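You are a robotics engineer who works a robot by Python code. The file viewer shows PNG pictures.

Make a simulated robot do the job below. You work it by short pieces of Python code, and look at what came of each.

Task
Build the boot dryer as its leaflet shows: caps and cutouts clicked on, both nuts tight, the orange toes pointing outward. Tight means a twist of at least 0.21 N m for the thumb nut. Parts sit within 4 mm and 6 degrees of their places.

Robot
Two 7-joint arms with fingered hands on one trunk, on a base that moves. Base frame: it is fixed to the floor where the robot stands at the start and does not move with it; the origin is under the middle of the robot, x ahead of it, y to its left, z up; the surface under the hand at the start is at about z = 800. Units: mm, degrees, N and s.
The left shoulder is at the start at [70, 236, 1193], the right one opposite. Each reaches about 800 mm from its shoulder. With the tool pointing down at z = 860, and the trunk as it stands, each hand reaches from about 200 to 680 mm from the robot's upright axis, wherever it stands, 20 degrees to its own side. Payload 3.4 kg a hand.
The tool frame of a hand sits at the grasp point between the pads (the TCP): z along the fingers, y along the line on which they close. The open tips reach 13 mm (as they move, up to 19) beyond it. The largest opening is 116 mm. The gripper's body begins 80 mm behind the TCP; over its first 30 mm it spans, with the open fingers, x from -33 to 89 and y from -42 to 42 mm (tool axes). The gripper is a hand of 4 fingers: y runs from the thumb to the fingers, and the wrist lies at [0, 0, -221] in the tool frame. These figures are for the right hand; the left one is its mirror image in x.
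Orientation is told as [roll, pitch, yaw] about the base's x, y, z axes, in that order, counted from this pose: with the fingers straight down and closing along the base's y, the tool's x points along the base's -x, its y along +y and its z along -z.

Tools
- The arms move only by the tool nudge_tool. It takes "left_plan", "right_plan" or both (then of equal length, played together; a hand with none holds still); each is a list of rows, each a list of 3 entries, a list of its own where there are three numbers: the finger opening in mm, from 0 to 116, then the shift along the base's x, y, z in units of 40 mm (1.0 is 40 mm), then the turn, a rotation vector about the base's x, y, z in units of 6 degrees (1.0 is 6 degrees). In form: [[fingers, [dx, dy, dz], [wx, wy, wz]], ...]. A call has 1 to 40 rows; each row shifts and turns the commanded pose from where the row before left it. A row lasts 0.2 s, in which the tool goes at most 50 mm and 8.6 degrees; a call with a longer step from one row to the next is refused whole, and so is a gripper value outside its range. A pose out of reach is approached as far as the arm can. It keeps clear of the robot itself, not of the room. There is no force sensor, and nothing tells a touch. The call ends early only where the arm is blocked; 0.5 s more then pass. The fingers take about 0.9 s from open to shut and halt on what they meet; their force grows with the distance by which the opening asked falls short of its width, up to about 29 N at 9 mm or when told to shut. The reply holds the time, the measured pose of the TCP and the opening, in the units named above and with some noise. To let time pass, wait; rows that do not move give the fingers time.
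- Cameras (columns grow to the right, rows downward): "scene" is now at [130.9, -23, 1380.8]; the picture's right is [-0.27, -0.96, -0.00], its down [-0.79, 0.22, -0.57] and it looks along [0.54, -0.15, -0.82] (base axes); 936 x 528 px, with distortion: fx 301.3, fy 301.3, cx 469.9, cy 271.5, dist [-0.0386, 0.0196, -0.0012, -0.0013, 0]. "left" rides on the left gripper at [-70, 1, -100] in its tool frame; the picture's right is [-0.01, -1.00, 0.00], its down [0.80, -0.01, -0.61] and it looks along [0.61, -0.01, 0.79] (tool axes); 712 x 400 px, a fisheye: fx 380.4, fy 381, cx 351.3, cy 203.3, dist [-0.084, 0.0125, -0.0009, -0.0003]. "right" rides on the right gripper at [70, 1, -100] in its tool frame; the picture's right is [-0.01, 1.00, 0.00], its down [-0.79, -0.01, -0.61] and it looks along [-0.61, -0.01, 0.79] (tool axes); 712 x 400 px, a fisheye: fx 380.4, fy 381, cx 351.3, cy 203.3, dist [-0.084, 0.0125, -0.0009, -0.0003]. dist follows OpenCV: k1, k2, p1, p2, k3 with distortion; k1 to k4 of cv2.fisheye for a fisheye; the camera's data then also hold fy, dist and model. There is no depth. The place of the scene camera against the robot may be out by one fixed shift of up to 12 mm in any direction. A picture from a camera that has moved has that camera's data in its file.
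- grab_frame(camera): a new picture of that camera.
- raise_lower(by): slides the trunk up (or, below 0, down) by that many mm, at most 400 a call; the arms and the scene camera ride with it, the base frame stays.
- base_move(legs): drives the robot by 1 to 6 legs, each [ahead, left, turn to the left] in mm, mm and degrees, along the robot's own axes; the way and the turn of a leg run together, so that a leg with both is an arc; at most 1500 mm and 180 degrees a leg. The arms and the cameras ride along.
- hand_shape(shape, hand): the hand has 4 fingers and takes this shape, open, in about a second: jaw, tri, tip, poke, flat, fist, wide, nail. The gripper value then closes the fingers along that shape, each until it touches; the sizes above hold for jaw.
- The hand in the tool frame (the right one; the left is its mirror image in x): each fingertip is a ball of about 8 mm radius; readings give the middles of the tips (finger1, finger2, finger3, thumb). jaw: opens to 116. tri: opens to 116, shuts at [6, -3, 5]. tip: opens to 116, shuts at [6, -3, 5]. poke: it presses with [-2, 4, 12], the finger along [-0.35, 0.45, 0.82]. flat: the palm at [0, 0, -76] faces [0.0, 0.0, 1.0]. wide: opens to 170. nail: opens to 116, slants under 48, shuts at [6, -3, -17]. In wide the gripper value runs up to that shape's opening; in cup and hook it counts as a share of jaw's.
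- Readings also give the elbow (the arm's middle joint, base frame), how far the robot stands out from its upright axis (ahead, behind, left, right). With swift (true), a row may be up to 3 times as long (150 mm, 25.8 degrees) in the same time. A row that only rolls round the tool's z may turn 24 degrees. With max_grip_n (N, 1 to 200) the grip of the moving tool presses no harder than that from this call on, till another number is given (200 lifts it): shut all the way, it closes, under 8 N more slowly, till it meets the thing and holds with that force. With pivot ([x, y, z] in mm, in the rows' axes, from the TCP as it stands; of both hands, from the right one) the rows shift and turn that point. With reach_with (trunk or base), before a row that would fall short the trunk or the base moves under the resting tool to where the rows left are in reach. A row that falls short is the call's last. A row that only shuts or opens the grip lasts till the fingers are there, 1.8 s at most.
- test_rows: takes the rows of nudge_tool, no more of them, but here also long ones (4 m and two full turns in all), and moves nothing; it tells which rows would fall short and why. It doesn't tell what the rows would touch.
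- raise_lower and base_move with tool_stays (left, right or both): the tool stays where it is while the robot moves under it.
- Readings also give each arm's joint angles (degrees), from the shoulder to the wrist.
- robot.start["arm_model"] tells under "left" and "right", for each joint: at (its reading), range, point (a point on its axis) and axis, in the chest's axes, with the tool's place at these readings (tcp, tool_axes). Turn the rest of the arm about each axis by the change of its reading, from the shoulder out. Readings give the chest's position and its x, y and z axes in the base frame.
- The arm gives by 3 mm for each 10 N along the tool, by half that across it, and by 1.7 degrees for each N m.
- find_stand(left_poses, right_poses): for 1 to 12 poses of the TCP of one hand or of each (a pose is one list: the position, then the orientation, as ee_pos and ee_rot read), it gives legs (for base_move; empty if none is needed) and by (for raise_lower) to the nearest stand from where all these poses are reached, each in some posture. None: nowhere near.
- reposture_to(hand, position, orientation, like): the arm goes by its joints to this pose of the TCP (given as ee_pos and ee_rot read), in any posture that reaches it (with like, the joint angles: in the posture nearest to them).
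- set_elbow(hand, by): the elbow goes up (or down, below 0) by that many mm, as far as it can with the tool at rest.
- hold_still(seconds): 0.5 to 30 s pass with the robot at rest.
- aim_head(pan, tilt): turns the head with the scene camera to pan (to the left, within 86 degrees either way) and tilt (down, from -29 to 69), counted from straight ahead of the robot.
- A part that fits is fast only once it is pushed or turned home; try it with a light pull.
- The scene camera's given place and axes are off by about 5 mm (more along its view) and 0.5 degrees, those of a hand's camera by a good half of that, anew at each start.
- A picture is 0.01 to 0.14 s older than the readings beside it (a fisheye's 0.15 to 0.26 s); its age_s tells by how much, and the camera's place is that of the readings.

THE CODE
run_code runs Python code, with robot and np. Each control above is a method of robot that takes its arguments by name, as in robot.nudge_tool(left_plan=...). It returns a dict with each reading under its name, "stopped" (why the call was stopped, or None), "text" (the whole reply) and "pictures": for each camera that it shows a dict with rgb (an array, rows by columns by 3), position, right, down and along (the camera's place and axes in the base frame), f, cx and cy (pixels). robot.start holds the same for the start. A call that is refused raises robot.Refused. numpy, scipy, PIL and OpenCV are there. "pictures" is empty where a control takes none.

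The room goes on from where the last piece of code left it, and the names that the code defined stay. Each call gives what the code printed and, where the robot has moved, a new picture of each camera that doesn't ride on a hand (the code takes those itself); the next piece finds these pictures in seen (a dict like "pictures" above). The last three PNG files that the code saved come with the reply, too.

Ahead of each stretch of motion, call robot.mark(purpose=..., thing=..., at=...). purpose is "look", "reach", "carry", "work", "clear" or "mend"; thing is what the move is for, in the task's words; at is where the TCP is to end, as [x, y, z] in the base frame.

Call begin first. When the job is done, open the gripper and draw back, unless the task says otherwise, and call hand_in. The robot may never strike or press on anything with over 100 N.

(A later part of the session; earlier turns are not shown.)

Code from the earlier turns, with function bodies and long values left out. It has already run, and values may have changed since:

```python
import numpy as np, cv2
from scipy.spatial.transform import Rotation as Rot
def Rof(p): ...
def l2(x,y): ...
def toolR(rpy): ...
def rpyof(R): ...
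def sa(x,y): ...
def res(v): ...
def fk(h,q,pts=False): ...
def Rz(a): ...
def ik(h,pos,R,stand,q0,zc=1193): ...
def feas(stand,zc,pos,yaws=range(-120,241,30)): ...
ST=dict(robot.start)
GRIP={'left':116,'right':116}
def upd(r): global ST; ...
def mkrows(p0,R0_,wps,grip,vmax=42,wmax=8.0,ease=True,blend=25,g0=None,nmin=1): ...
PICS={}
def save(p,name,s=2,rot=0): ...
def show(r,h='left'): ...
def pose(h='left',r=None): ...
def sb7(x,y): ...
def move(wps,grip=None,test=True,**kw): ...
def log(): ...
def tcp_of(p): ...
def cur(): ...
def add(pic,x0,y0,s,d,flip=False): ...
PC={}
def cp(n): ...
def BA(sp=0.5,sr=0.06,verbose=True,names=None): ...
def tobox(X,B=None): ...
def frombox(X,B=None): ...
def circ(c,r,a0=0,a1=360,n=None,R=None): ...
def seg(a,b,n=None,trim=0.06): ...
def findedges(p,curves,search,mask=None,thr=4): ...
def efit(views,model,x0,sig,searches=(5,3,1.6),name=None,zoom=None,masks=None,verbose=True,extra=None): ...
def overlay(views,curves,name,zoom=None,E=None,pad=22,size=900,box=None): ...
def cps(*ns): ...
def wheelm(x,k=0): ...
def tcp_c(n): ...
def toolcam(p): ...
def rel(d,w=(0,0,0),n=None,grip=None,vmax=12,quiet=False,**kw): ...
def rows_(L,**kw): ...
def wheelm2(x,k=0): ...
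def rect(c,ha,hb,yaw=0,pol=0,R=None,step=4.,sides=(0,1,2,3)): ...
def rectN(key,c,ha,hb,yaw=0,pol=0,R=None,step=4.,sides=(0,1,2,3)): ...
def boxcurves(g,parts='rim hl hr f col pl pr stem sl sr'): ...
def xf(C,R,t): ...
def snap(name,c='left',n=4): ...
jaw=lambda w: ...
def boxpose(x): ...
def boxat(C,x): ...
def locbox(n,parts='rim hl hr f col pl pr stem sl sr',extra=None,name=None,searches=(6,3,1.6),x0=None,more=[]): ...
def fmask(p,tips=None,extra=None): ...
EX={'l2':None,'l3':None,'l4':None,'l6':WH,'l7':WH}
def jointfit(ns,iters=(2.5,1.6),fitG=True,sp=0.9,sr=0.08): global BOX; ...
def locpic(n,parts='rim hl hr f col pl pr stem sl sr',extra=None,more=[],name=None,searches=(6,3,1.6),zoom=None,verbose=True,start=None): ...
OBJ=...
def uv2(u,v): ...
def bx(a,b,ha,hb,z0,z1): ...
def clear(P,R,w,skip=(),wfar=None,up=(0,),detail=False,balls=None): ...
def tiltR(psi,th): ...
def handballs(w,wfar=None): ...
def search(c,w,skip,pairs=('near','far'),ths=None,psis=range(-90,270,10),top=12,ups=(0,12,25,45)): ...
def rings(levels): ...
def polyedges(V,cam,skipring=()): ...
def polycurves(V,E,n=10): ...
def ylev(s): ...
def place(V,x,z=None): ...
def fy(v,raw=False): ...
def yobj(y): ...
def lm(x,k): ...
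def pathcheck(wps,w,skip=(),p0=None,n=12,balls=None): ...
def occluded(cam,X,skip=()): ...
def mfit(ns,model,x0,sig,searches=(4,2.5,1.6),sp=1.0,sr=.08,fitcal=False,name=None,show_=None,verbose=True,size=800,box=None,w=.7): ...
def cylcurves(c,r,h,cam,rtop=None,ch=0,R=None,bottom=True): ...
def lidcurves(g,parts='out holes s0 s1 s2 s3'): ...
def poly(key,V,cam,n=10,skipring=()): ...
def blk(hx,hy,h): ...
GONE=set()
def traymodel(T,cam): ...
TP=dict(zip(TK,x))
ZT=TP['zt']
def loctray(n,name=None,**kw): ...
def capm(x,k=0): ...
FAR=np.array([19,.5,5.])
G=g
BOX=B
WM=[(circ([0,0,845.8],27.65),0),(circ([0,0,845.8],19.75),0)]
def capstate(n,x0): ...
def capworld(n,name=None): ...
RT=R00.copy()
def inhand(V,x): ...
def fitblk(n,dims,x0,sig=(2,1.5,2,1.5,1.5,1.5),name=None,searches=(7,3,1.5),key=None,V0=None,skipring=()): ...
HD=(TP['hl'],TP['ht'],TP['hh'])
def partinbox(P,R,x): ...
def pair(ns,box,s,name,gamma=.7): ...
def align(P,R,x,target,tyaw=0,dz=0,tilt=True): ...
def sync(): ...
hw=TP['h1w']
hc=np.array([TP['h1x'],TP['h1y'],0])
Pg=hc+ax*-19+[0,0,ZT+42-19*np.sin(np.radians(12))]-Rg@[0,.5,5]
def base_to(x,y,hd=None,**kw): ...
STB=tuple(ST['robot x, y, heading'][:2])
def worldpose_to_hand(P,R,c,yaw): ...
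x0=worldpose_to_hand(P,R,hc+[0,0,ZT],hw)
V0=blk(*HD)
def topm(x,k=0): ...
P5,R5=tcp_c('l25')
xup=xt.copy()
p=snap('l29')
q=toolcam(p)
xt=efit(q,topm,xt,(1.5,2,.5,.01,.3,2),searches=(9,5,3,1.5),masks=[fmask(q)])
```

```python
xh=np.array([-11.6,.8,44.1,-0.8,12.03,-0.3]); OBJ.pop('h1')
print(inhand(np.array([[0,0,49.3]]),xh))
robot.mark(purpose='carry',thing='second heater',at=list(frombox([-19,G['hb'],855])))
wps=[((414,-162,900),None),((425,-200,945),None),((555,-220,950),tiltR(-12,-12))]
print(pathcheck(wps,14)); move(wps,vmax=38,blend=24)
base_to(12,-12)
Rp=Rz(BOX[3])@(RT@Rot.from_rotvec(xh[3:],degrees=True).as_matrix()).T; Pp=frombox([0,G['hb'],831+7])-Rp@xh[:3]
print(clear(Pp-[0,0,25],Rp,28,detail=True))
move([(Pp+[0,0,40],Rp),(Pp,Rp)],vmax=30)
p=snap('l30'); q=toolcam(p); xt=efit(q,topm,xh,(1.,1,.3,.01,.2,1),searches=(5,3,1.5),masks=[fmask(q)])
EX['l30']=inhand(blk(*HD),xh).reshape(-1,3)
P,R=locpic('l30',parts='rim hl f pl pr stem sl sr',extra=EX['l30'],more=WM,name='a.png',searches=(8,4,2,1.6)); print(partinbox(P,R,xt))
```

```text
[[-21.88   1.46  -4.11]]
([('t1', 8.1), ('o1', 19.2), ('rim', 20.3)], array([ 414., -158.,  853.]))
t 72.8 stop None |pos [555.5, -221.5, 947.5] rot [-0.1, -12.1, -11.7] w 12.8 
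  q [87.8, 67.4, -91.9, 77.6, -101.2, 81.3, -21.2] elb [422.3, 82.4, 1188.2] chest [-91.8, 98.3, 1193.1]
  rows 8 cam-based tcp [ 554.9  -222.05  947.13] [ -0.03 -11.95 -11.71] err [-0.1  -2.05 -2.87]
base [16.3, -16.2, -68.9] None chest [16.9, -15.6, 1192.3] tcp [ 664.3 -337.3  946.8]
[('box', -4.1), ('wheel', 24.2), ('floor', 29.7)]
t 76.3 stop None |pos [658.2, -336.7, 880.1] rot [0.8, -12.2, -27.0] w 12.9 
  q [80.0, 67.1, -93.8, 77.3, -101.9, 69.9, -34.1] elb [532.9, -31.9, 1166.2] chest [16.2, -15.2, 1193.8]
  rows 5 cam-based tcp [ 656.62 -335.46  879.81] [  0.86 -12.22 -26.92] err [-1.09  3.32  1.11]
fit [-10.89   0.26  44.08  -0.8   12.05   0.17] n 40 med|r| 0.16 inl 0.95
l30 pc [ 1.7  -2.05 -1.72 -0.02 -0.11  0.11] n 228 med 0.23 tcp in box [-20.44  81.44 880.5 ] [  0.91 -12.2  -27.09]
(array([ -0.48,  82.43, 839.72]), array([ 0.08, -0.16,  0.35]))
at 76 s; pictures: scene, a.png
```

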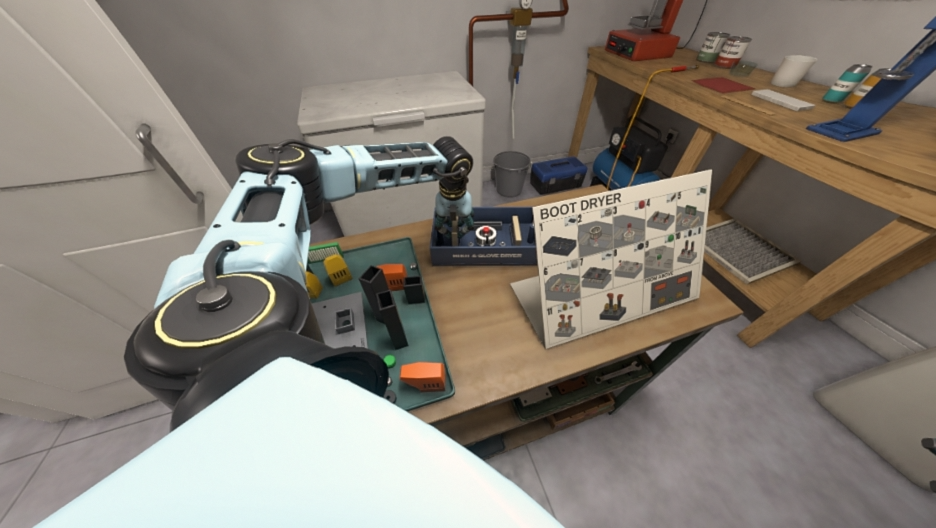

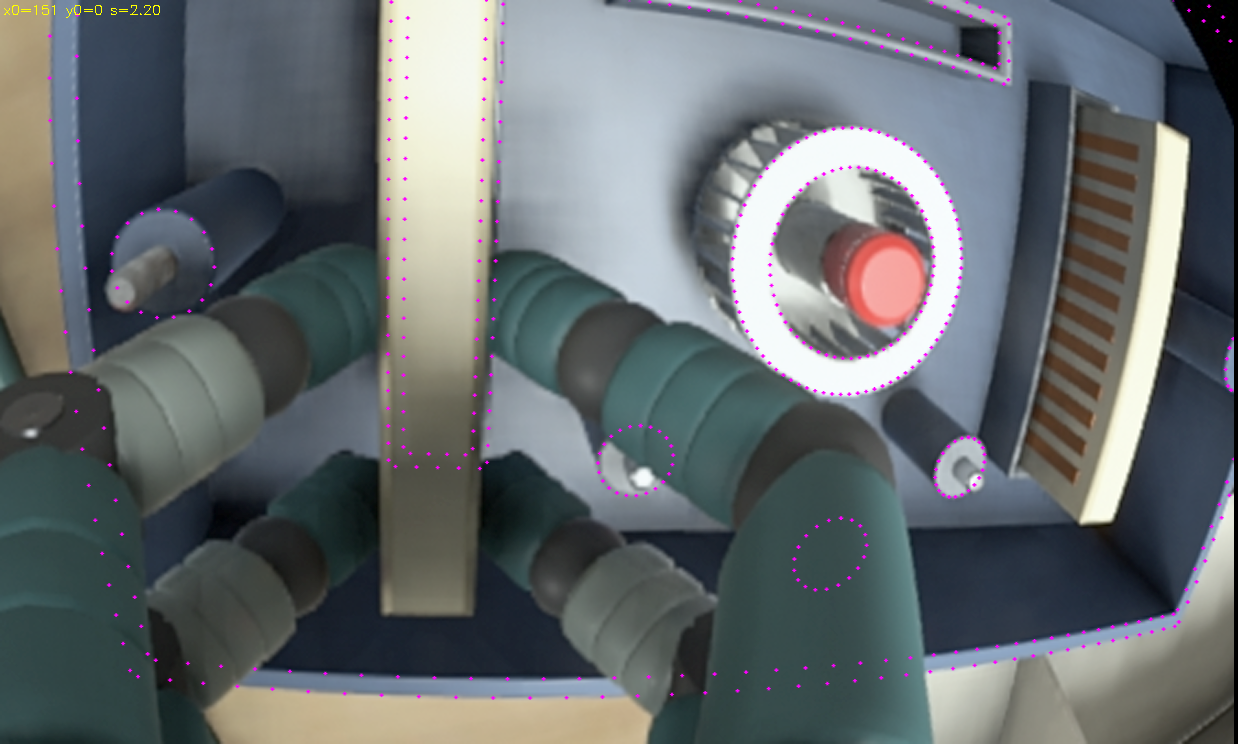

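```python
def detail(P,R,w,n='box',wfar=None):
    B=handballs(w,wfar); C=B[:,:3]@R.T+P; out=[]
    for cx,cy,hx,hy,yaw,z0,z1 in OBJ[n]:
        q=np.abs((C-[cx,cy,(z0+z1)/2])@Rz(yaw))-[hx,hy,(z1-z0)/2]; d=np.linalg.norm(np.maximum(q,0),axis=1)+np.minimum(q.max(1),0)-B[:,3]; i=d.argmin()
        out.append((round(d[i],1),tobox([cx,cy,z1]).round(),B[i].round()))
    return sorted(out,key=lambda a:a[0])[:3]
OBJ['box']=[bx(82.3,0,2.6,145,804,870),bx(-82.3,0,2.6,145,804,870),bx(0,142.2,85,2.6,804,870),bx(0,-142.2,85,2.6,804,870),bx(-57.8,0,8,8,804,860),bx(-57.8,0,3,3,804,887),bx(0,125.6,8,8,804,870),bx(0,-125.6,8,8,804,870),bx(0,125.6,2.7,2.7,804,888),bx(0,-125.6,2.7,2.7,804,888),bx(-44.9,41.8,7.3,7.3,804,844),bx(-44.9,-41.8,7.3,7.3,804,844),bx(-44.9,41.8,2.5,2.5,804,852),bx(-44.9,-41.8,2.5,2.5,804,852)]
d,w=align(P,R,xt,(0,G['hb']),dz=-26.4,tilt=False)
for ww in (9,16,20,28): print(ww,detail(P+d,R,ww))
```

```text
part (array([ -0.48,  82.43, 839.72]), array([ 0.08, -0.16,  0.35])) -> d [  0.24  -0.57 -26.4 ] w [ 0.    0.   -0.35]
9 [(np.float64(-0.9), array([ -0., 126., 888.]), array([-19.,  37., -31.,   9.])), (np.float64(2.6), array([ -0., 126., 870.]), array([-19.,  29., -19.,   8.])), (np.float64(7.8), array([-45.,  42., 852.]), array([ 19., -25., -13.,   8.]))]
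16 [(np.float64(-1.7), array([ -0., 126., 888.]), array([-19.,  38., -31.,   9.])), (np.float64(1.2), array([ -0., 126., 870.]), array([-19.,  31., -19.,   8.])), (np.float64(5.8), array([-45.,  42., 852.]), array([ 19., -25.,  -9.,   8.]))]
20 [(np.float64(-2.1), array([ -0., 126., 888.]), array([-19.,  38., -31.,   9.])), (np.float64(0.5), array([ -0., 126., 870.]), array([-19.,  28., -13.,   8.])), (np.float64(4.5), array([-45.,  42., 844.]), array([ 19., -22.,  -2.,   8.]))]
28 [(np.float64(-2.8), array([ -0., 126., 888.]), array([-19.,  40., -31.,   9.])), (np.float64(-2.1), array([ -0., 126., 870.]), array([-19.,  31., -13.,   8.])), (np.float64(1.2), array([-45.,  42., 844.]), array([ 19., -24.,   1.,   8.]))]
at 76 s; pictures: none, as the robot has not moved
```

```python
a_=Rz(BOX[3])[:,0]; b_=Rz(BOX[3])[:,1]
rows_([(8,(d[0],d[1],-5),w,2),(8,(0,0,-9),(0,0,0),3)])
p=snap('l31'); P,R=locpic('l31',parts='rim hl f pl pr stem sl sr',extra=EX['l30'],more=WM,searches=(8,4,2,1.6),start=PC['l30']); 
xt2=efit(toolcam(p),topm,xt,(1.,1,.3,.01,.2,1),searches=(5,3,1.5),masks=[fmask(p)]); e=partinbox(P,R,xt2); print(e)
if e[0][2]<827.5 and abs(xt2[2]-xt[2])<1.2:
    dd=-b_*0.9+[0,0,816.5-e[0][2]]; print(detail(P+dd,Rot.from_rotvec(a_*1.5,degrees=True).as_matrix()@R,18))
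    rows_([(8,dd,a_*1.5,3),(18,(0,0,0),(0,0,0),1)])
    p=snap('l32'); P,R=locpic('l32',parts='rim hl f pl pr stem sl sr',extra=EX['l30'],more=WM,searches=(8,4,2,1.6),start=PC['l30']); save(p,'a.png',1.6)
```

```text
t 77.6 stop None |pos [656.9, -337.4, 864.7] rot [0.8, -12.2, -27.5] w 12.9 
  q [78.4, 66.3, -94.1, 76.2, -102.0, 67.9, -34.4] elb [530.3, -31.5, 1164.4] chest [16.6, -15.7, 1193.7]
  cam tcp [ 656.72 -337.78  864.13] [  0.79 -12.09 -27.41]
l31 pc [ 0.86 -0.43 -2.24  0.08 -0.26  0.05] n 234 med 0.27 tcp in box [-20.36  80.54 865.9 ] [  1.01 -12.17 -27.61]
fit [-11.14   0.3   44.04  -0.8   12.03  -0.07] n 38 med|r| 0.28 inl 0.82
(array([ -0.18,  81.46, 825.21]), array([ 0.21, -0.14, -0.4 ]))
[(np.float64(1.2), array([ -0., 126., 888.]), array([-19.,  38., -31.,   9.])), (np.float64(4.2), array([ -0., 126., 870.]), array([-19.,  28., -13.,   8.])), (np.float64(5.5), array([-45.,  42., 852.]), array([ 19., -26.,  -9.,   8.]))]
t 78.9 stop None |pos [655.1, -337.1, 857.1] rot [2.4, -12.1, -27.7] w 16.8 
  q [77.9, 64.6, -94.7, 74.8, -102.9, 68.2, -33.8] elb [531.8, -41.2, 1159.3] chest [16.1, -15.3, 1193.8]
  cam tcp [ 655.72 -338.09  856.56] [  2.37 -12.1  -27.71]
l32 pc [ 1.26 -0.95 -1.03  0.09 -0.2   0.02] n 223 med 0.22 tcp in box [-21.14  79.3  856.98] [  2.56 -12.19 -27.85]
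at 79 s; pictures: scene, a.png
```

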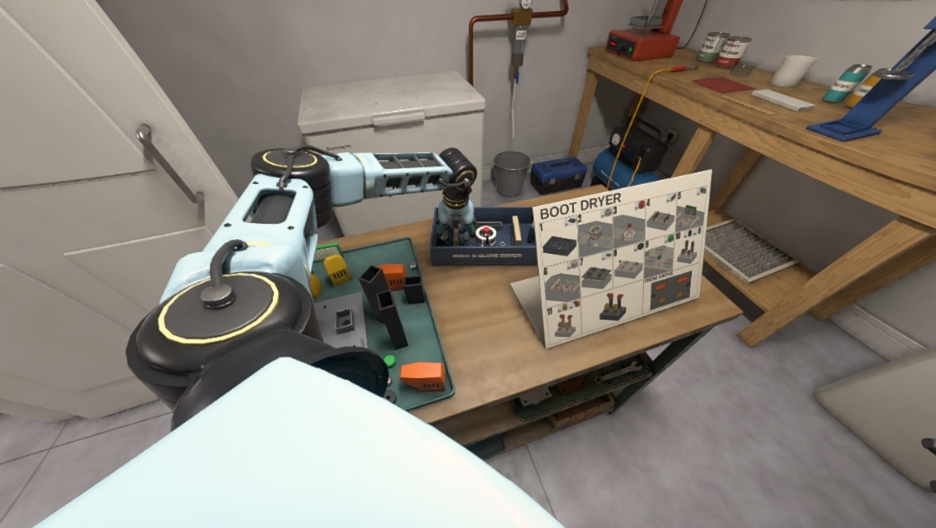

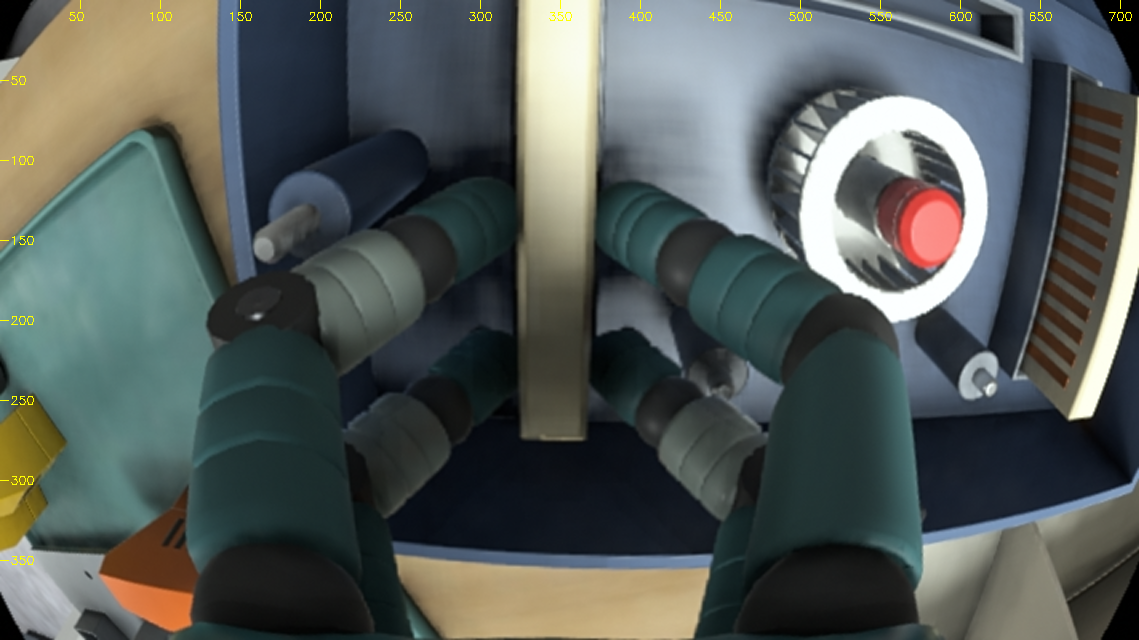

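```python
OBJ['H1']=[bx(0,G['hb'],49.5,7,813,863)]
robot.mark(purpose='clear',thing='second heater',at=[657,-338,900])
rows_([(18,(0,0,8),(0,0,0),1),(24,(0,0,16),(0,0,0),1)])
FD=(TP['fl'],TP['ft'],TP['fh']); fc=np.array([TP['fx'],TP['fy'],ZT]); fw=TP['fw']
Rg=toolR([0,0,fw-90]); Pg=fc+[0,0,39]-Rg@FAR
print(clear(Pg,Rg,102,skip=('fi',),up=(0,20,40),detail=True))
Rp=toolR([0,0,BOX[3]+180]); print(clear(frombox([G['fa'],0,813+39])-Rp@FAR,Rp,98,up=(0,20),detail=True))
robot.mark(purpose='reach',thing='filter',at=list(Pg))
wps=[((660,-335,935),tiltR(-26,-9)),((780,-60,945),Rg),(Pg+[0,0,70],Rg),(Pg+[0,0,35],Rg)]
print(pathcheck(wps[1:],102,p0=(np.array(wps[0][0]),wps[0][1])))
p0,R0_=cur(); rows=mkrows(p0,R0_,wps,102,blend=30); rows[0][0]=24;rows[1][0]=40
print(robot.test_rows(left_plan=rows)['text'])
```

```text
t 80.0 stop None |pos [656.4, -338.2, 880.9] rot [2.4, -12.1, -27.7] w 24.1 
  q [80.1, 66.0, -93.5, 76.8, -102.8, 71.6, -34.1] elb [529.7, -36.7, 1168.9] chest [16.1, -15.4, 1193.8]
  cam tcp [ 655.36 -338.5   880.77] [  2.36 -12.22 -27.73]
[('rim', 23.2), ('floor', 31.0), ('s2', 31.8)]
[('H1', 9.4), ('H2', 10.4), ('box', 15.8)]
([('fi', 20.2), ('s2', 32.3), ('y2', 53.8)], array([801., -10., 886.]))
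every row is in reach
left fingertips at the last pose, as now bent (base frame): [[824.0, 4.0, 882.0], [787.0, 12.0, 882.0], [779.0, -25.0, 881.0], [815.0, -33.0, 882.0]]
at 80 s; pictures: scene
```

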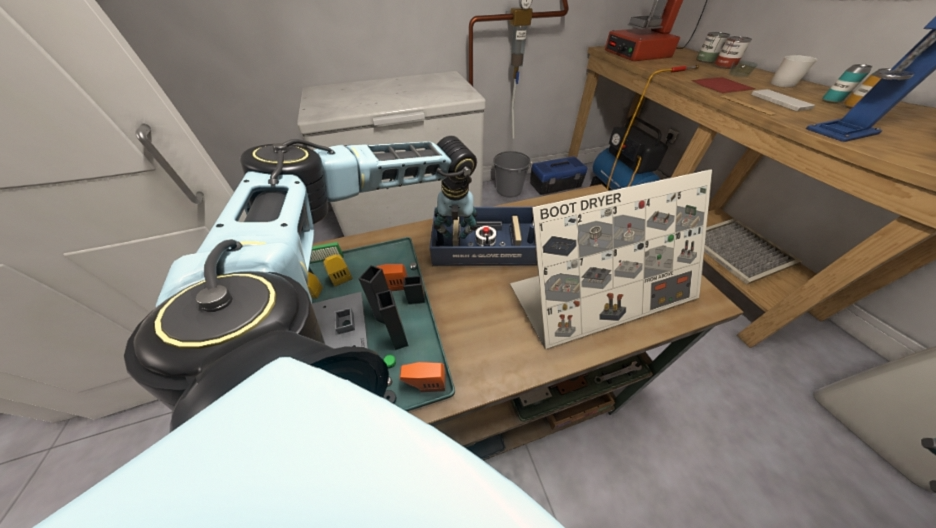

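```python
def run(rows,**kw):
    for i in range(0,len(rows),40):
        r=upd(robot.nudge_tool(left_plan=rows[i:i+40],**kw))
        if r['stopped']: break
    GRIP['left']=rows[-1][0]; log(); show(r); p1,R1=cur(); print('  rows',len(rows),'cam tcp',p1,rpyof(R1)); return r
run(rows)
GONE.add('h1')
p=snap('l33'); P,R=loctray('l33',name='a.png',size=1000,searches=(8,4,2,1.6))
x0=worldpose_to_hand(P,R,fc,fw); print(x0)
xf_=fitblk('l33',FD,x0,sig=(2,2,.3,.2,.2,2)); print(P+R@xf_[:3],fc)
```

```text
t 83.2 stop None |pos [801.2, -8.7, 885.6] rot [-0.2, 0.2, -11.9] w 101.8 
  q [72.5, 92.4, -94.4, 49.7, -74.7, 74.0, -77.8] elb [519.6, 88.8, 1184.5] chest [16.3, -13.5, 1193.3]
  rows 12 cam tcp [801.53  -8.53 885.71] [ -0.18   0.25 -11.97]
l33 [ 1.48  2.04  0.56  0.08 -0.02  0.08] n 481 med 0.44
  tcp [799.47  -9.59 886.41] [ -0.21   0.16 -12.05]
[17.42  0.38 79.57  0.04 -0.29 90.  ]
fit [17.08  0.34 79.83  0.03 -0.86 89.23] n 129 med|r| 0.12 inl 0.98
[782.56  -5.93 806.63] [782.24  -5.82 806.89]
at 83 s; pictures: scene, a.png
```

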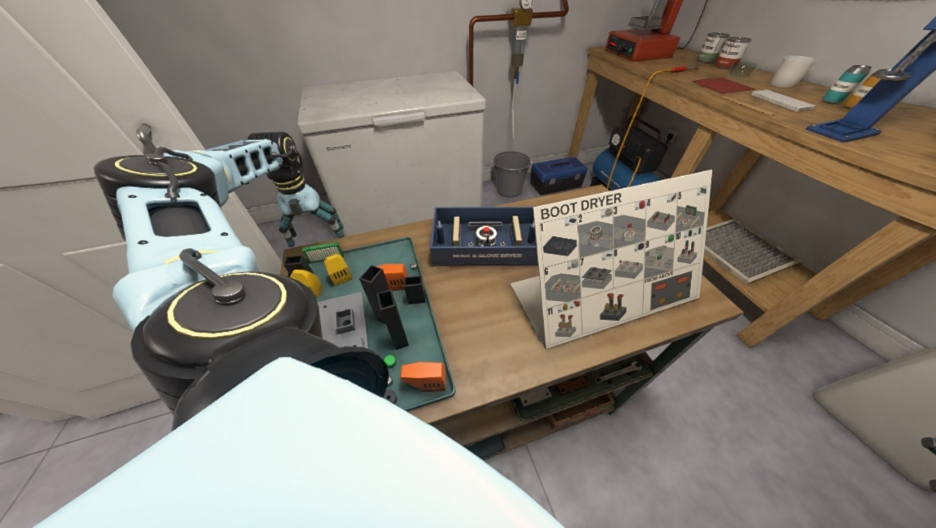

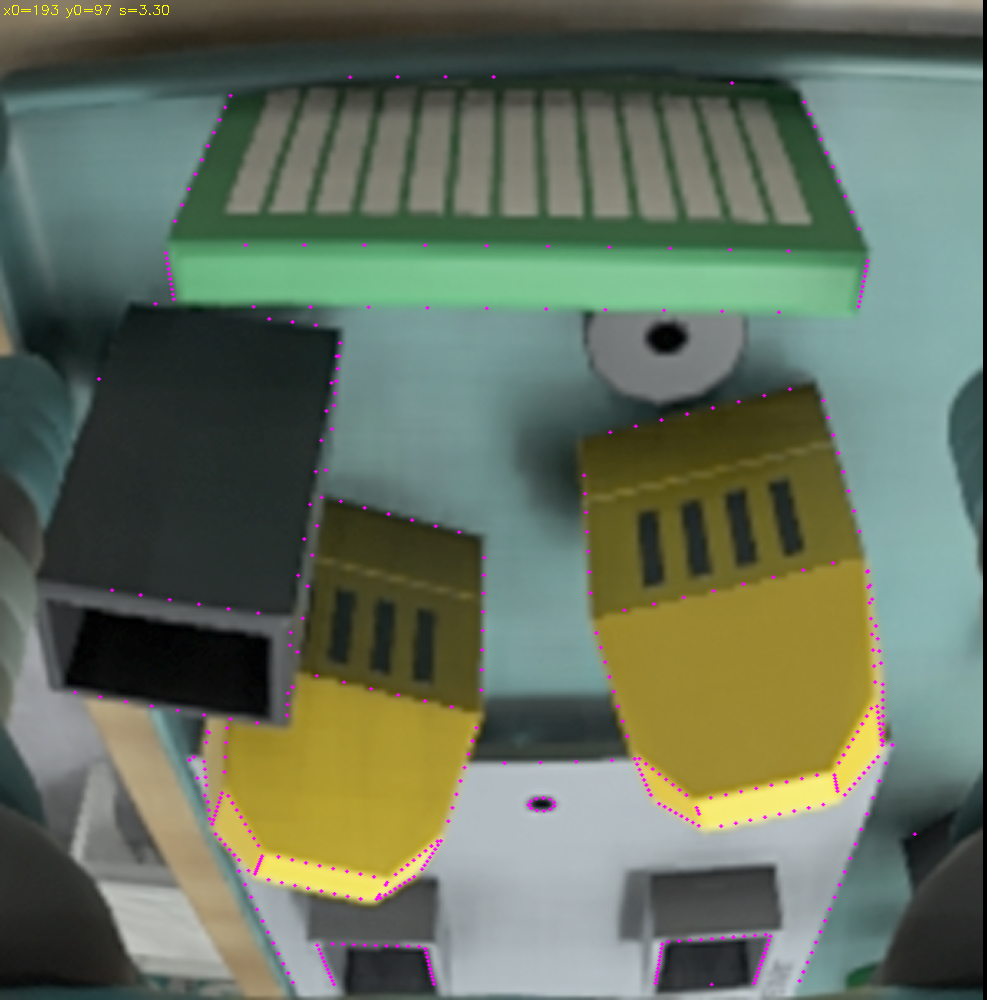

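```python
NEAR=np.array([-19,.9,5.]); FAR=np.array([19,.9,5.])
cw=P+R@xf_[:3]; Rg=toolR([0,0,fw-90-0.6]); Pg=np.r_[cw[:2],ZT+39]-Rg@FAR; d=Pg-P; w=Rot.from_matrix(Rg@R.T).as_rotvec(degrees=True); print(d,w)
rows_([(100,(d[0],d[1],-14),w,1),(100,(0,0,d[2]+14),(0,0,0),2)])
rel((0,0,0),grip=84,max_grip_n=6,quiet=True); print(ST['left_fingertips'])
rel((0,0,0),grip=81,max_grip_n=200); print(ST['left_fingertips'])
GONE.add('fi'); p=snap('l34'); EX['l34']=inhand(blk(*FD),np.array([19,.9,44,0,0,90.])).reshape(-1,3); P,R=loctray('l34',start=None) if False else loctray('l34',searches=(8,4,2,1.6))
x0=worldpose_to_hand(P,R,np.r_[cw[:2],ZT],fw-.6); print(x0)
xfi=fitblk('l34',FD,x0,sig=(2,2,.5,1,1,2),name='a.png')
```

```text
[  1.43  -1.38 -35.53] [ 0.17 -0.2  -0.6 ]
t 84.5 stop None |pos [802.2, -11.6, 850.1] rot [0.2, -0.2, -12.5] w 99.7 
  q [67.5, 88.5, -98.1, 45.9, -68.3, 67.9, -80.0] elb [525.7, 71.3, 1175.0] chest [16.4, -13.7, 1193.3]
  cam tcp [802.36 -11.56 850.45] [  0.23  -0.2  -12.51]
[[-18.7, 50.5, 4.6], [18.6, 51.3, 4.5], [18.8, -51.3, 3.8], [-17.7, -49.6, 4.8]]
t 87.8 stop None |pos [802.6, -12.5, 849.7] rot [0.2, -0.2, -12.5] w 81.8 
  q [67.5, 88.7, -98.0, 46.4, -68.4, 67.8, -79.7] elb [520.6, 74.8, 1177.6] chest [16.5, -13.7, 1193.3]
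  cam tcp [801.86 -11.41 849.62] [  0.27  -0.22 -12.54]
[[-18.5, 47.7, 5.2], [19.6, 50.6, 4.7], [19.4, -51.9, 3.7], [-17.9, -47.2, 5.3]]
l34 [ 1.29  1.26  0.51 -0.03  0.04 -0.01] n 127 med 0.37
  tcp [800.23 -12.47 850.02] [  0.25  -0.19 -12.5 ]
[18.81  2.37 43.08 -0.05  0.34 89.85]
fit [18.87  0.64 42.2   0.04  0.55 89.9 ] n 79 med|r| 0.12 inl 0.96
at 88 s; pictures: scene, a.png
```

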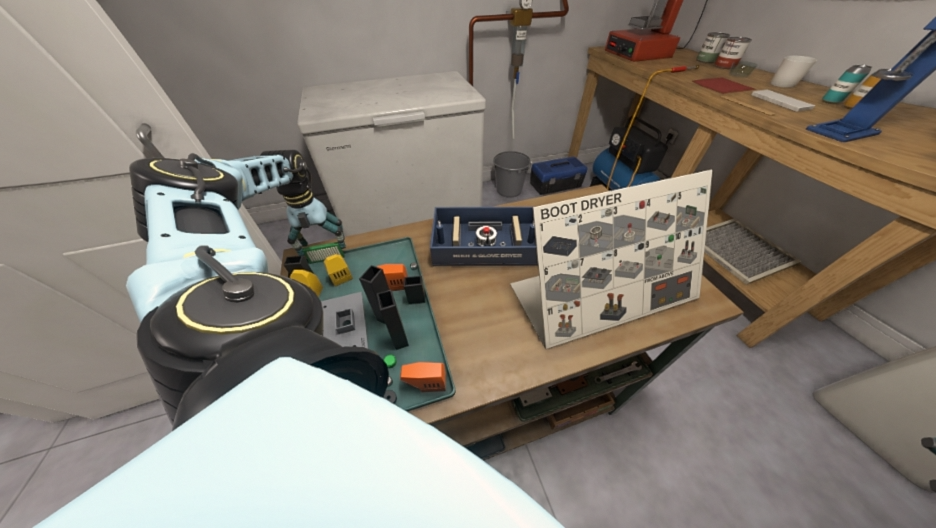

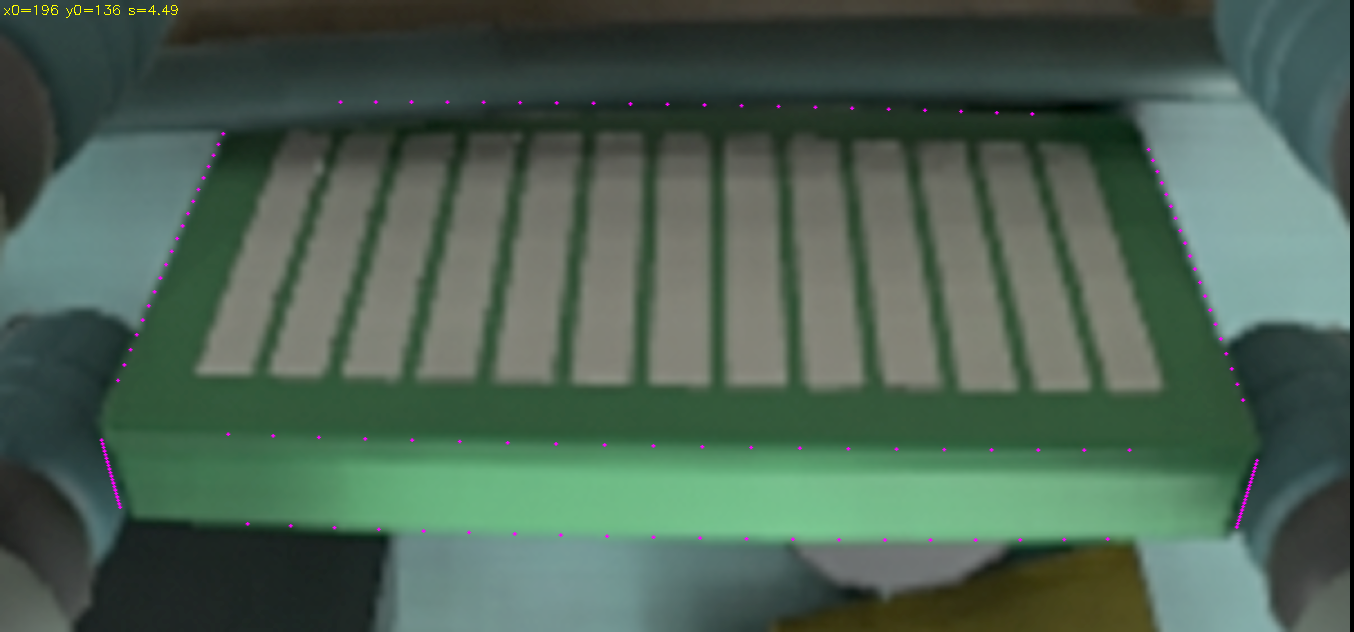

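```python
OBJ.pop('fi')
robot.mark(purpose='carry',thing='filter',at=list(frombox([37,0,855])))
wps=[((802,-12,915),None),((770,-90,955),(0,0,45)),((735,-180,955),(0,0,100)),((700,-255,950),(0,0,152))]
move(wps,blend=24,wmax=8.4)
base_to(STB[0],STB[1])
p=snap('l35'); xfi2=fitblk('l35',FD,xfi,sig=(1.5,1.5,.7,2,2,1),name='a.png')
```

```text
t 93.1 stop None |pos [700.4, -254.4, 950.4] rot [-0.1, -0.2, 152.1] w 81.9 
  q [78.6, 74.4, -78.9, 68.2, -92.9, 89.0, 124.7] elb [532.1, 3.8, 1180.2] chest [16.6, -14.6, 1195.3]
  rows 23 cam-based tcp [ 698.84 -251.71  950.52] [ -0.1   -0.07 151.96] err [-1.16  3.29  0.52]
base [-17.6, -180.3, -69.3] None chest [-20.4, -180.8, 1194.3] tcp [ 664.3 -419.7  950.7]
fit [18.88  0.66 42.14  0.35  0.92 89.99] n 77 med|r| 0.19 inl 0.91
at 96 s; pictures: scene, a.png
```

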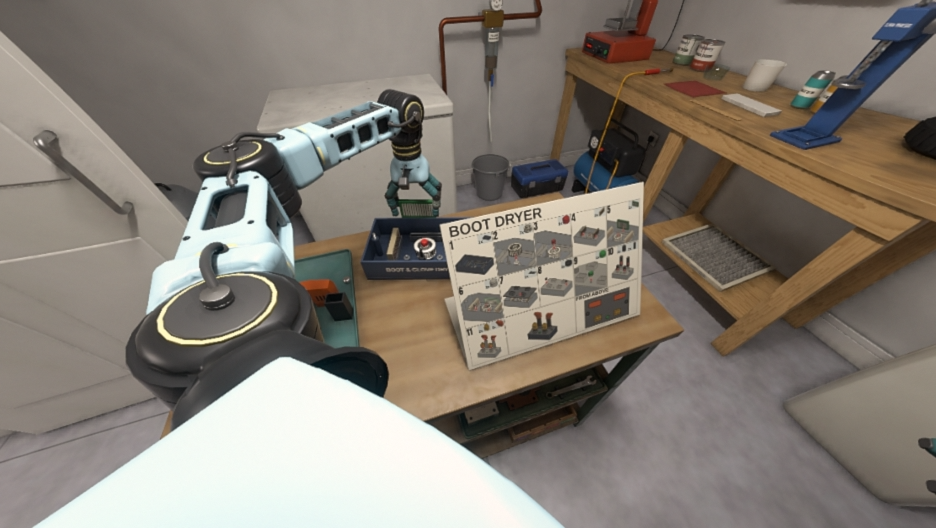

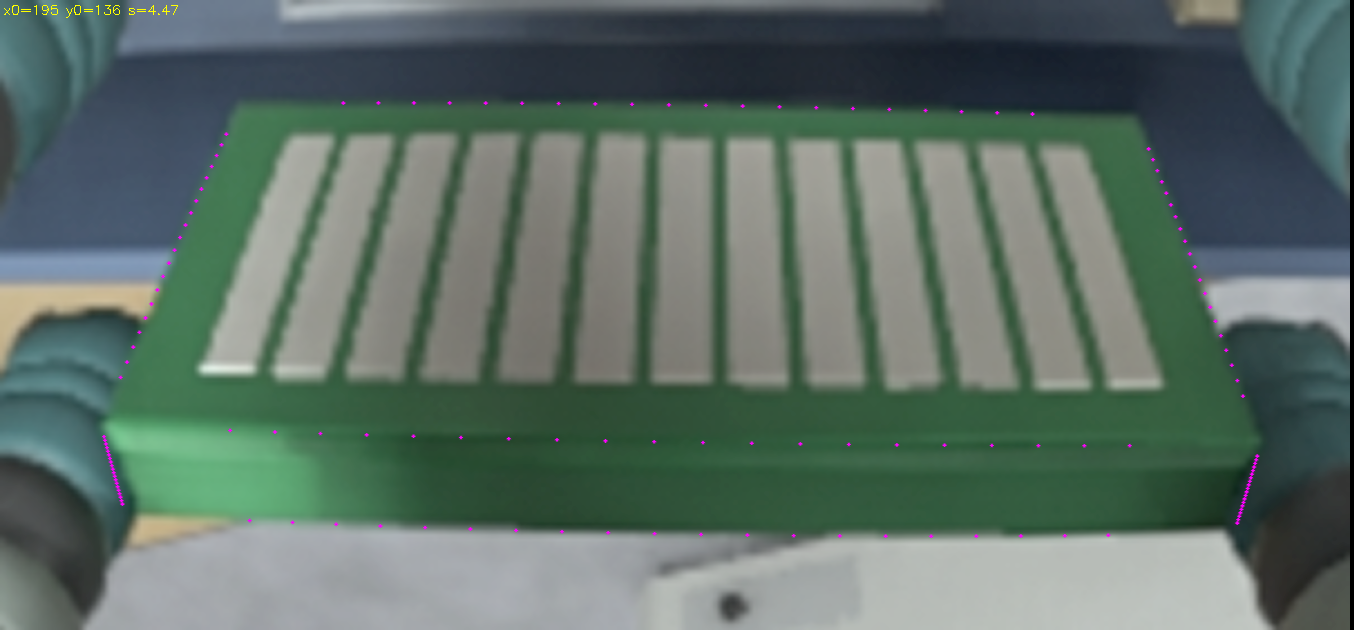

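```python
bn=['l6','l7','l8','l9','l10','l15','l16','l17','l18','l21','l22','l23','l30','l31','l32']
offs=np.array([Rof(PICS[n])@PC[n][:3] for n in bn]); print(offs.mean(0),offs.std(0))
def shiftbox(dxy,dyaw=0):
    global BOX
    old=BOX.copy(); BOX=BOX+[dxy[0],dxy[1],0,dyaw]
    for k in BOXOBJ:
        if k in OBJ: OBJ[k]=[(*frombox(tobox([o[0],o[1],0],old))[:2],o[2],o[3],o[4]+dyaw,o[5],o[6]) for o in OBJ[k]]
BOXOBJ=['box','wheel','H1','H2','F','LID','T1','T2','S1','S2','Y1','Y2','O1','O2','N1','N2','GR','C1','C2']
sh=-offs.mean(0); shiftbox(sh)
for n in bn: PC[n]=PC[n]+np.r_[Rof(PICS[n]).T@[sh[0],sh[1],0],0,0,0]
def boxmodel():
    M=[('box',boxcurves(G,'rim hl hr f pl pr stem sl sr')),('wheel',WM)]
    return [(o,xf(C,Rz(BOX[3]),BOX[:3])) for o,C in M]
def locb(n,name=None,searches=(8,4,2,1.6),model=None,**kw):
    Mo=(model or boxmodel)(); mfit([n],lambda x,c:Mo,[],[],searches=searches,sp=1.5,sr=.1,name=name,**kw); P,R=tcp_c(n); print('  tcp in box',tobox(P),rpyof(R)); return P,R
def placepose(x,a,b,z,tyaw=0):
    R=Rz(BOX[3]+tyaw)@(RT@Rot.from_rotvec(x[3:6],degrees=True).as_matrix()).T
    return frombox([a,b,z])-R@x[:3],R
def partinbox(P,R,x,tyaw=0):
    Rw=Rz(BOX[3]).T@R@RT@Rot.from_rotvec(x[3:6],degrees=True).as_matrix()@Rz(-tyaw)
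    return tobox(P+R@x[:3]),Rot.from_matrix(Rw).as_rotvec(degrees=True)
def align(P,R,x,target,tyaw=0,dz=0,tilt=True):
    Rw=R@RT@Rot.from_rotvec(x[3:6],degrees=True).as_matrix(); w=Rot.from_matrix(Rz(BOX[3]+tyaw)@Rw.T).as_rotvec(degrees=True)
    if not tilt: w[:2]=0
    R2=Rot.from_rotvec(w,degrees=True).as_matrix()@R; c=P+R2@x[:3]; t=frombox([target[0],target[1],0])
    d=np.r_[t[:2]-c[:2],dz]; print('part',partinbox(P,R,x,tyaw),'-> d',d,'w',w); return d,w
xfi=xfi2; Pp,Rp=placepose(xfi,G['fa'],0,837,-90)
move([(Pp+[0,0,45],Rp),(Pp,Rp)],vmax=28)
p=snap('l36'); EX['l36']=inhand(blk(*FD),xfi).reshape(-1,3); P,R=locb('l36',name='a.png',size=1000)
xfi=fitblk('l36',FD,xfi,sig=(1,1,.3,1,1,1),searches=(3,1.5)); d,w=align(P,R,xfi,(G['fa'],0),-90,dz=-3)
```

```text
[ 1.25 -0.3   0.03] [0.79 1.1  0.84]
t 97.1 stop None |pos [673.9, -436.2, 879.3] rot [0.4, -0.9, 152.9] w 81.9 
  q [71.3, 66.8, -80.2, 56.6, -91.1, 80.1, 121.3] elb [495.9, -193.0, 1157.6] chest [-20.4, -180.7, 1194.3]
  rows 4 cam-based tcp [ 672.03 -433.17  879.49] [  0.44  -0.91 152.89] err [0.15 2.57 0.1 ]
l36 [-0.9  -0.8   0.07  0.07  0.07 -0.01] n 320 med 0.33
  tcp in box [ 35.83   2.51 878.88] [  0.39  -0.98 152.95]
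fit [18.69  0.47 41.88  0.35  0.99 89.99] n 75 med|r| 0.19 inl 0.87
part (array([ 53.8 ,   1.78, 836.7 ]), array([0.02, 0.13, 0.1 ])) -> d [ 0.96 -2.45 -3.  ] w [-0.07 -0.11 -0.1 ]
at 97 s; pictures: scene, a.png
```

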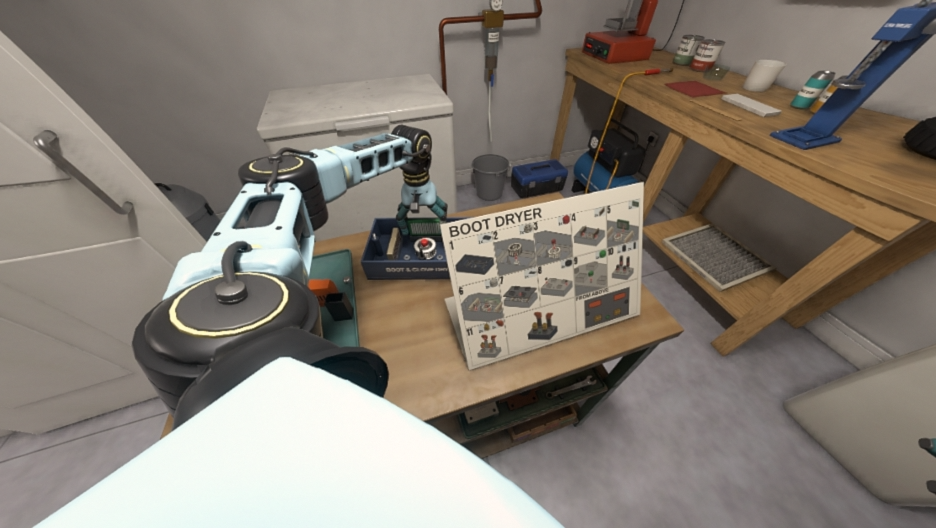

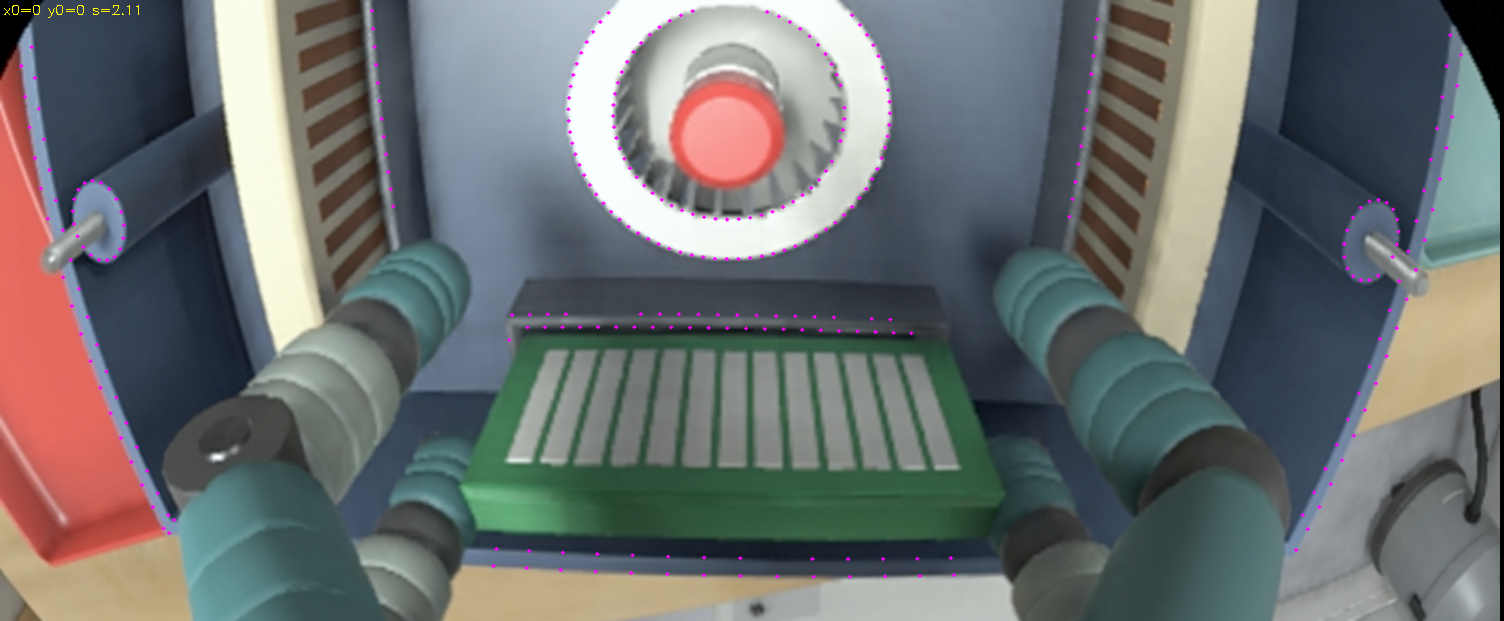

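```python
rows_([(81,d,w*0,2)])
p=snap('l37'); EX['l37']=EX['l36']; P,R=locb('l37'); d,w=align(P,R,xfi,(G['fa'],0),-90,dz=-1.5,tilt=False); z0=partinbox(P,R,xfi,-90)[0][2]
if np.hypot(*d[:2])<1.5:
    rows_([(81,d,w*0,1),(81,(0,0,-7),(0,0,0),3)])
    p=snap('l38'); EX['l38']=EX['l36']; P,R=locb('l38'); x2=fitblk('l38',FD,xfi,sig=(1,1,1,1,1,1),searches=(5,3,1.5),skipring=(0,)); print(partinbox(P,R,x2,-90)); save(p,'a.png',1.8)
```

```text
t 98.2 stop None |pos [673.0, -438.0, 876.2] rot [0.5, -0.9, 152.9] w 81.9 
  q [71.2, 65.8, -80.2, 55.1, -91.2, 79.9, 120.8] elb [494.5, -198.8, 1154.6] chest [-20.4, -180.7, 1194.3]
  cam tcp [ 674.19 -437.24  875.86] [  0.4   -0.85 153.02]
l37 [-0.35 -1.82 -0.98  0.07 -0.04  0.01] n 311 med 0.3
  tcp in box [ 38.16   0.18 875.49] [  0.43  -0.92 152.99]
part (array([ 56.17,  -0.56, 833.32]), array([-0.02,  0.07,  0.14])) -> d [ 0.    0.67 -1.5 ] w [ 0.    0.   -0.14]
t 99.5 stop None |pos [673.4, -438.1, 867.1] rot [0.5, -0.9, 152.9] w 81.9 
  q [70.1, 65.6, -80.4, 54.7, -90.9, 78.7, 120.6] elb [493.8, -199.2, 1153.3] chest [-20.4, -180.7, 1194.3]
  cam tcp [ 671.99 -435.01  867.41] [  0.44  -0.89 152.93]
l38 [-0.49  0.88  0.1   0.08  0.03 -0.02] n 286 med 0.3
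  tcp in box [ 37.97   1.19 867.77] [  0.43  -0.97 152.97]
fit [18.7   0.29 41.89  0.54  0.97 89.77] n 54 med|r| 0.19 inl 0.76
(array([ 55.97,   0.62, 825.57]), array([-0.16,  0.01, -0.1 ]))
at 99 s; pictures: scene, a.png
```

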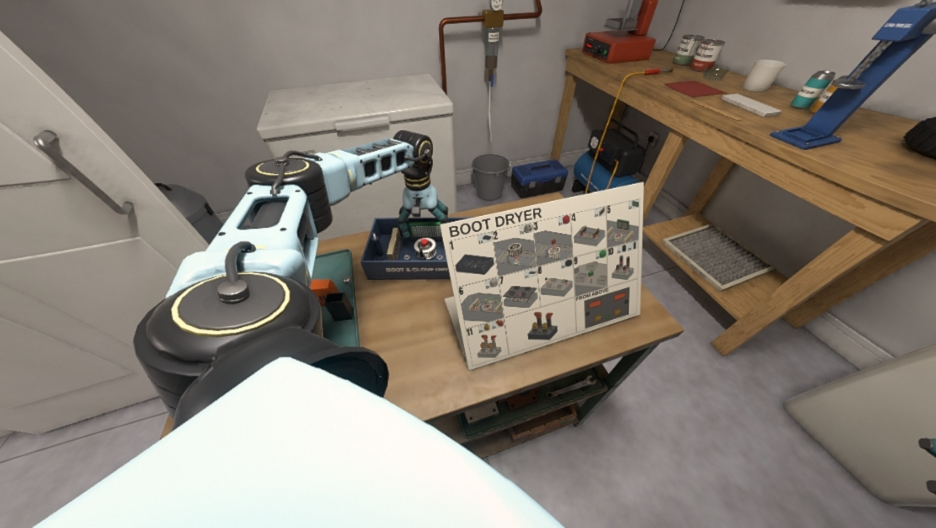

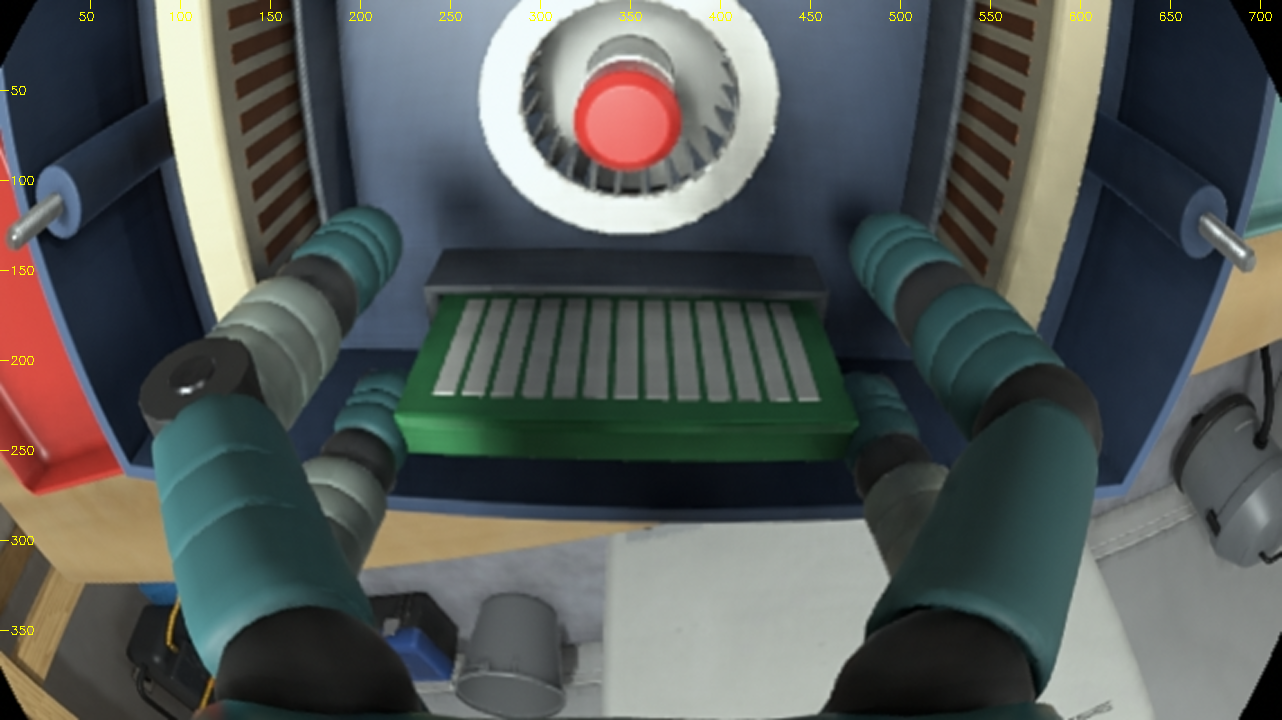

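```python
rows_([(81,(0,0,-10),(0,0,0),2),(81,(0,0,-3.2),(0,0,0),1)])
p=snap('l39'); EX['l39']=EX['l36']; P,R=locb('l39'); x2=fitblk('l39',FD,xfi,sig=(1,1,1,1,1,1),searches=(5,3,1.5),skipring=(0,)); print(partinbox(P,R,x2,-90))
robot.mark(purpose='clear',thing='filter',at=[673,-438,915])
rows_([(98,(0,0,.5),(0,0,0),1),(98,(0,0,20),(0,0,0),1),(98,(0,0,38),(0,0,0),1)])
OBJ['F']=[bx(G['fa'],0,4.7,44.7,813,862.5)]
pair(['l3'],(380,130,440,195),14,'a.png'); pair(['l4'],(375,195,450,270),12,'b.png'); pair(['l12'],(575,110,640,175),13,'c.png')
```

```text
t 100.6 stop None |pos [674.0, -438.7, 855.3] rot [0.5, -0.6, 153.0] w 81.9 
  q [68.9, 64.3, -80.5, 53.0, -90.7, 77.2, 120.1] elb [491.4, -202.7, 1147.6] chest [-20.2, -180.2, 1194.1]
  cam tcp [ 672.57 -437.54  855.84] [  0.47  -0.68 153.03]
l39 [ 0.17 -0.68 -0.7   0.1   0.01  0.02] n 263 med 0.31
  tcp in box [ 37.88  -0.18 855.89] [  0.45  -0.78 153.02]
fit [18.51  0.17 41.63  0.08  0.68 90.07] n 37 med|r| 0.2 inl 0.95
(array([ 55.82,  -0.62, 814.01]), array([-0.07,  0.3 ,  0.25]))
t 102.5 stop None |pos [672.1, -435.6, 910.6] rot [0.5, -0.8, 153.0] w 97.8 
  q [74.4, 68.3, -78.7, 58.7, -92.4, 84.6, 122.1] elb [495.6, -188.3, 1168.0] chest [-19.7, -181.6, 1195.1]
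  cam tcp [ 672.05 -434.29  911.19] [  0.47  -0.89 152.86]
at 103 s; pictures: scene, a.png, b.png, c.png
```

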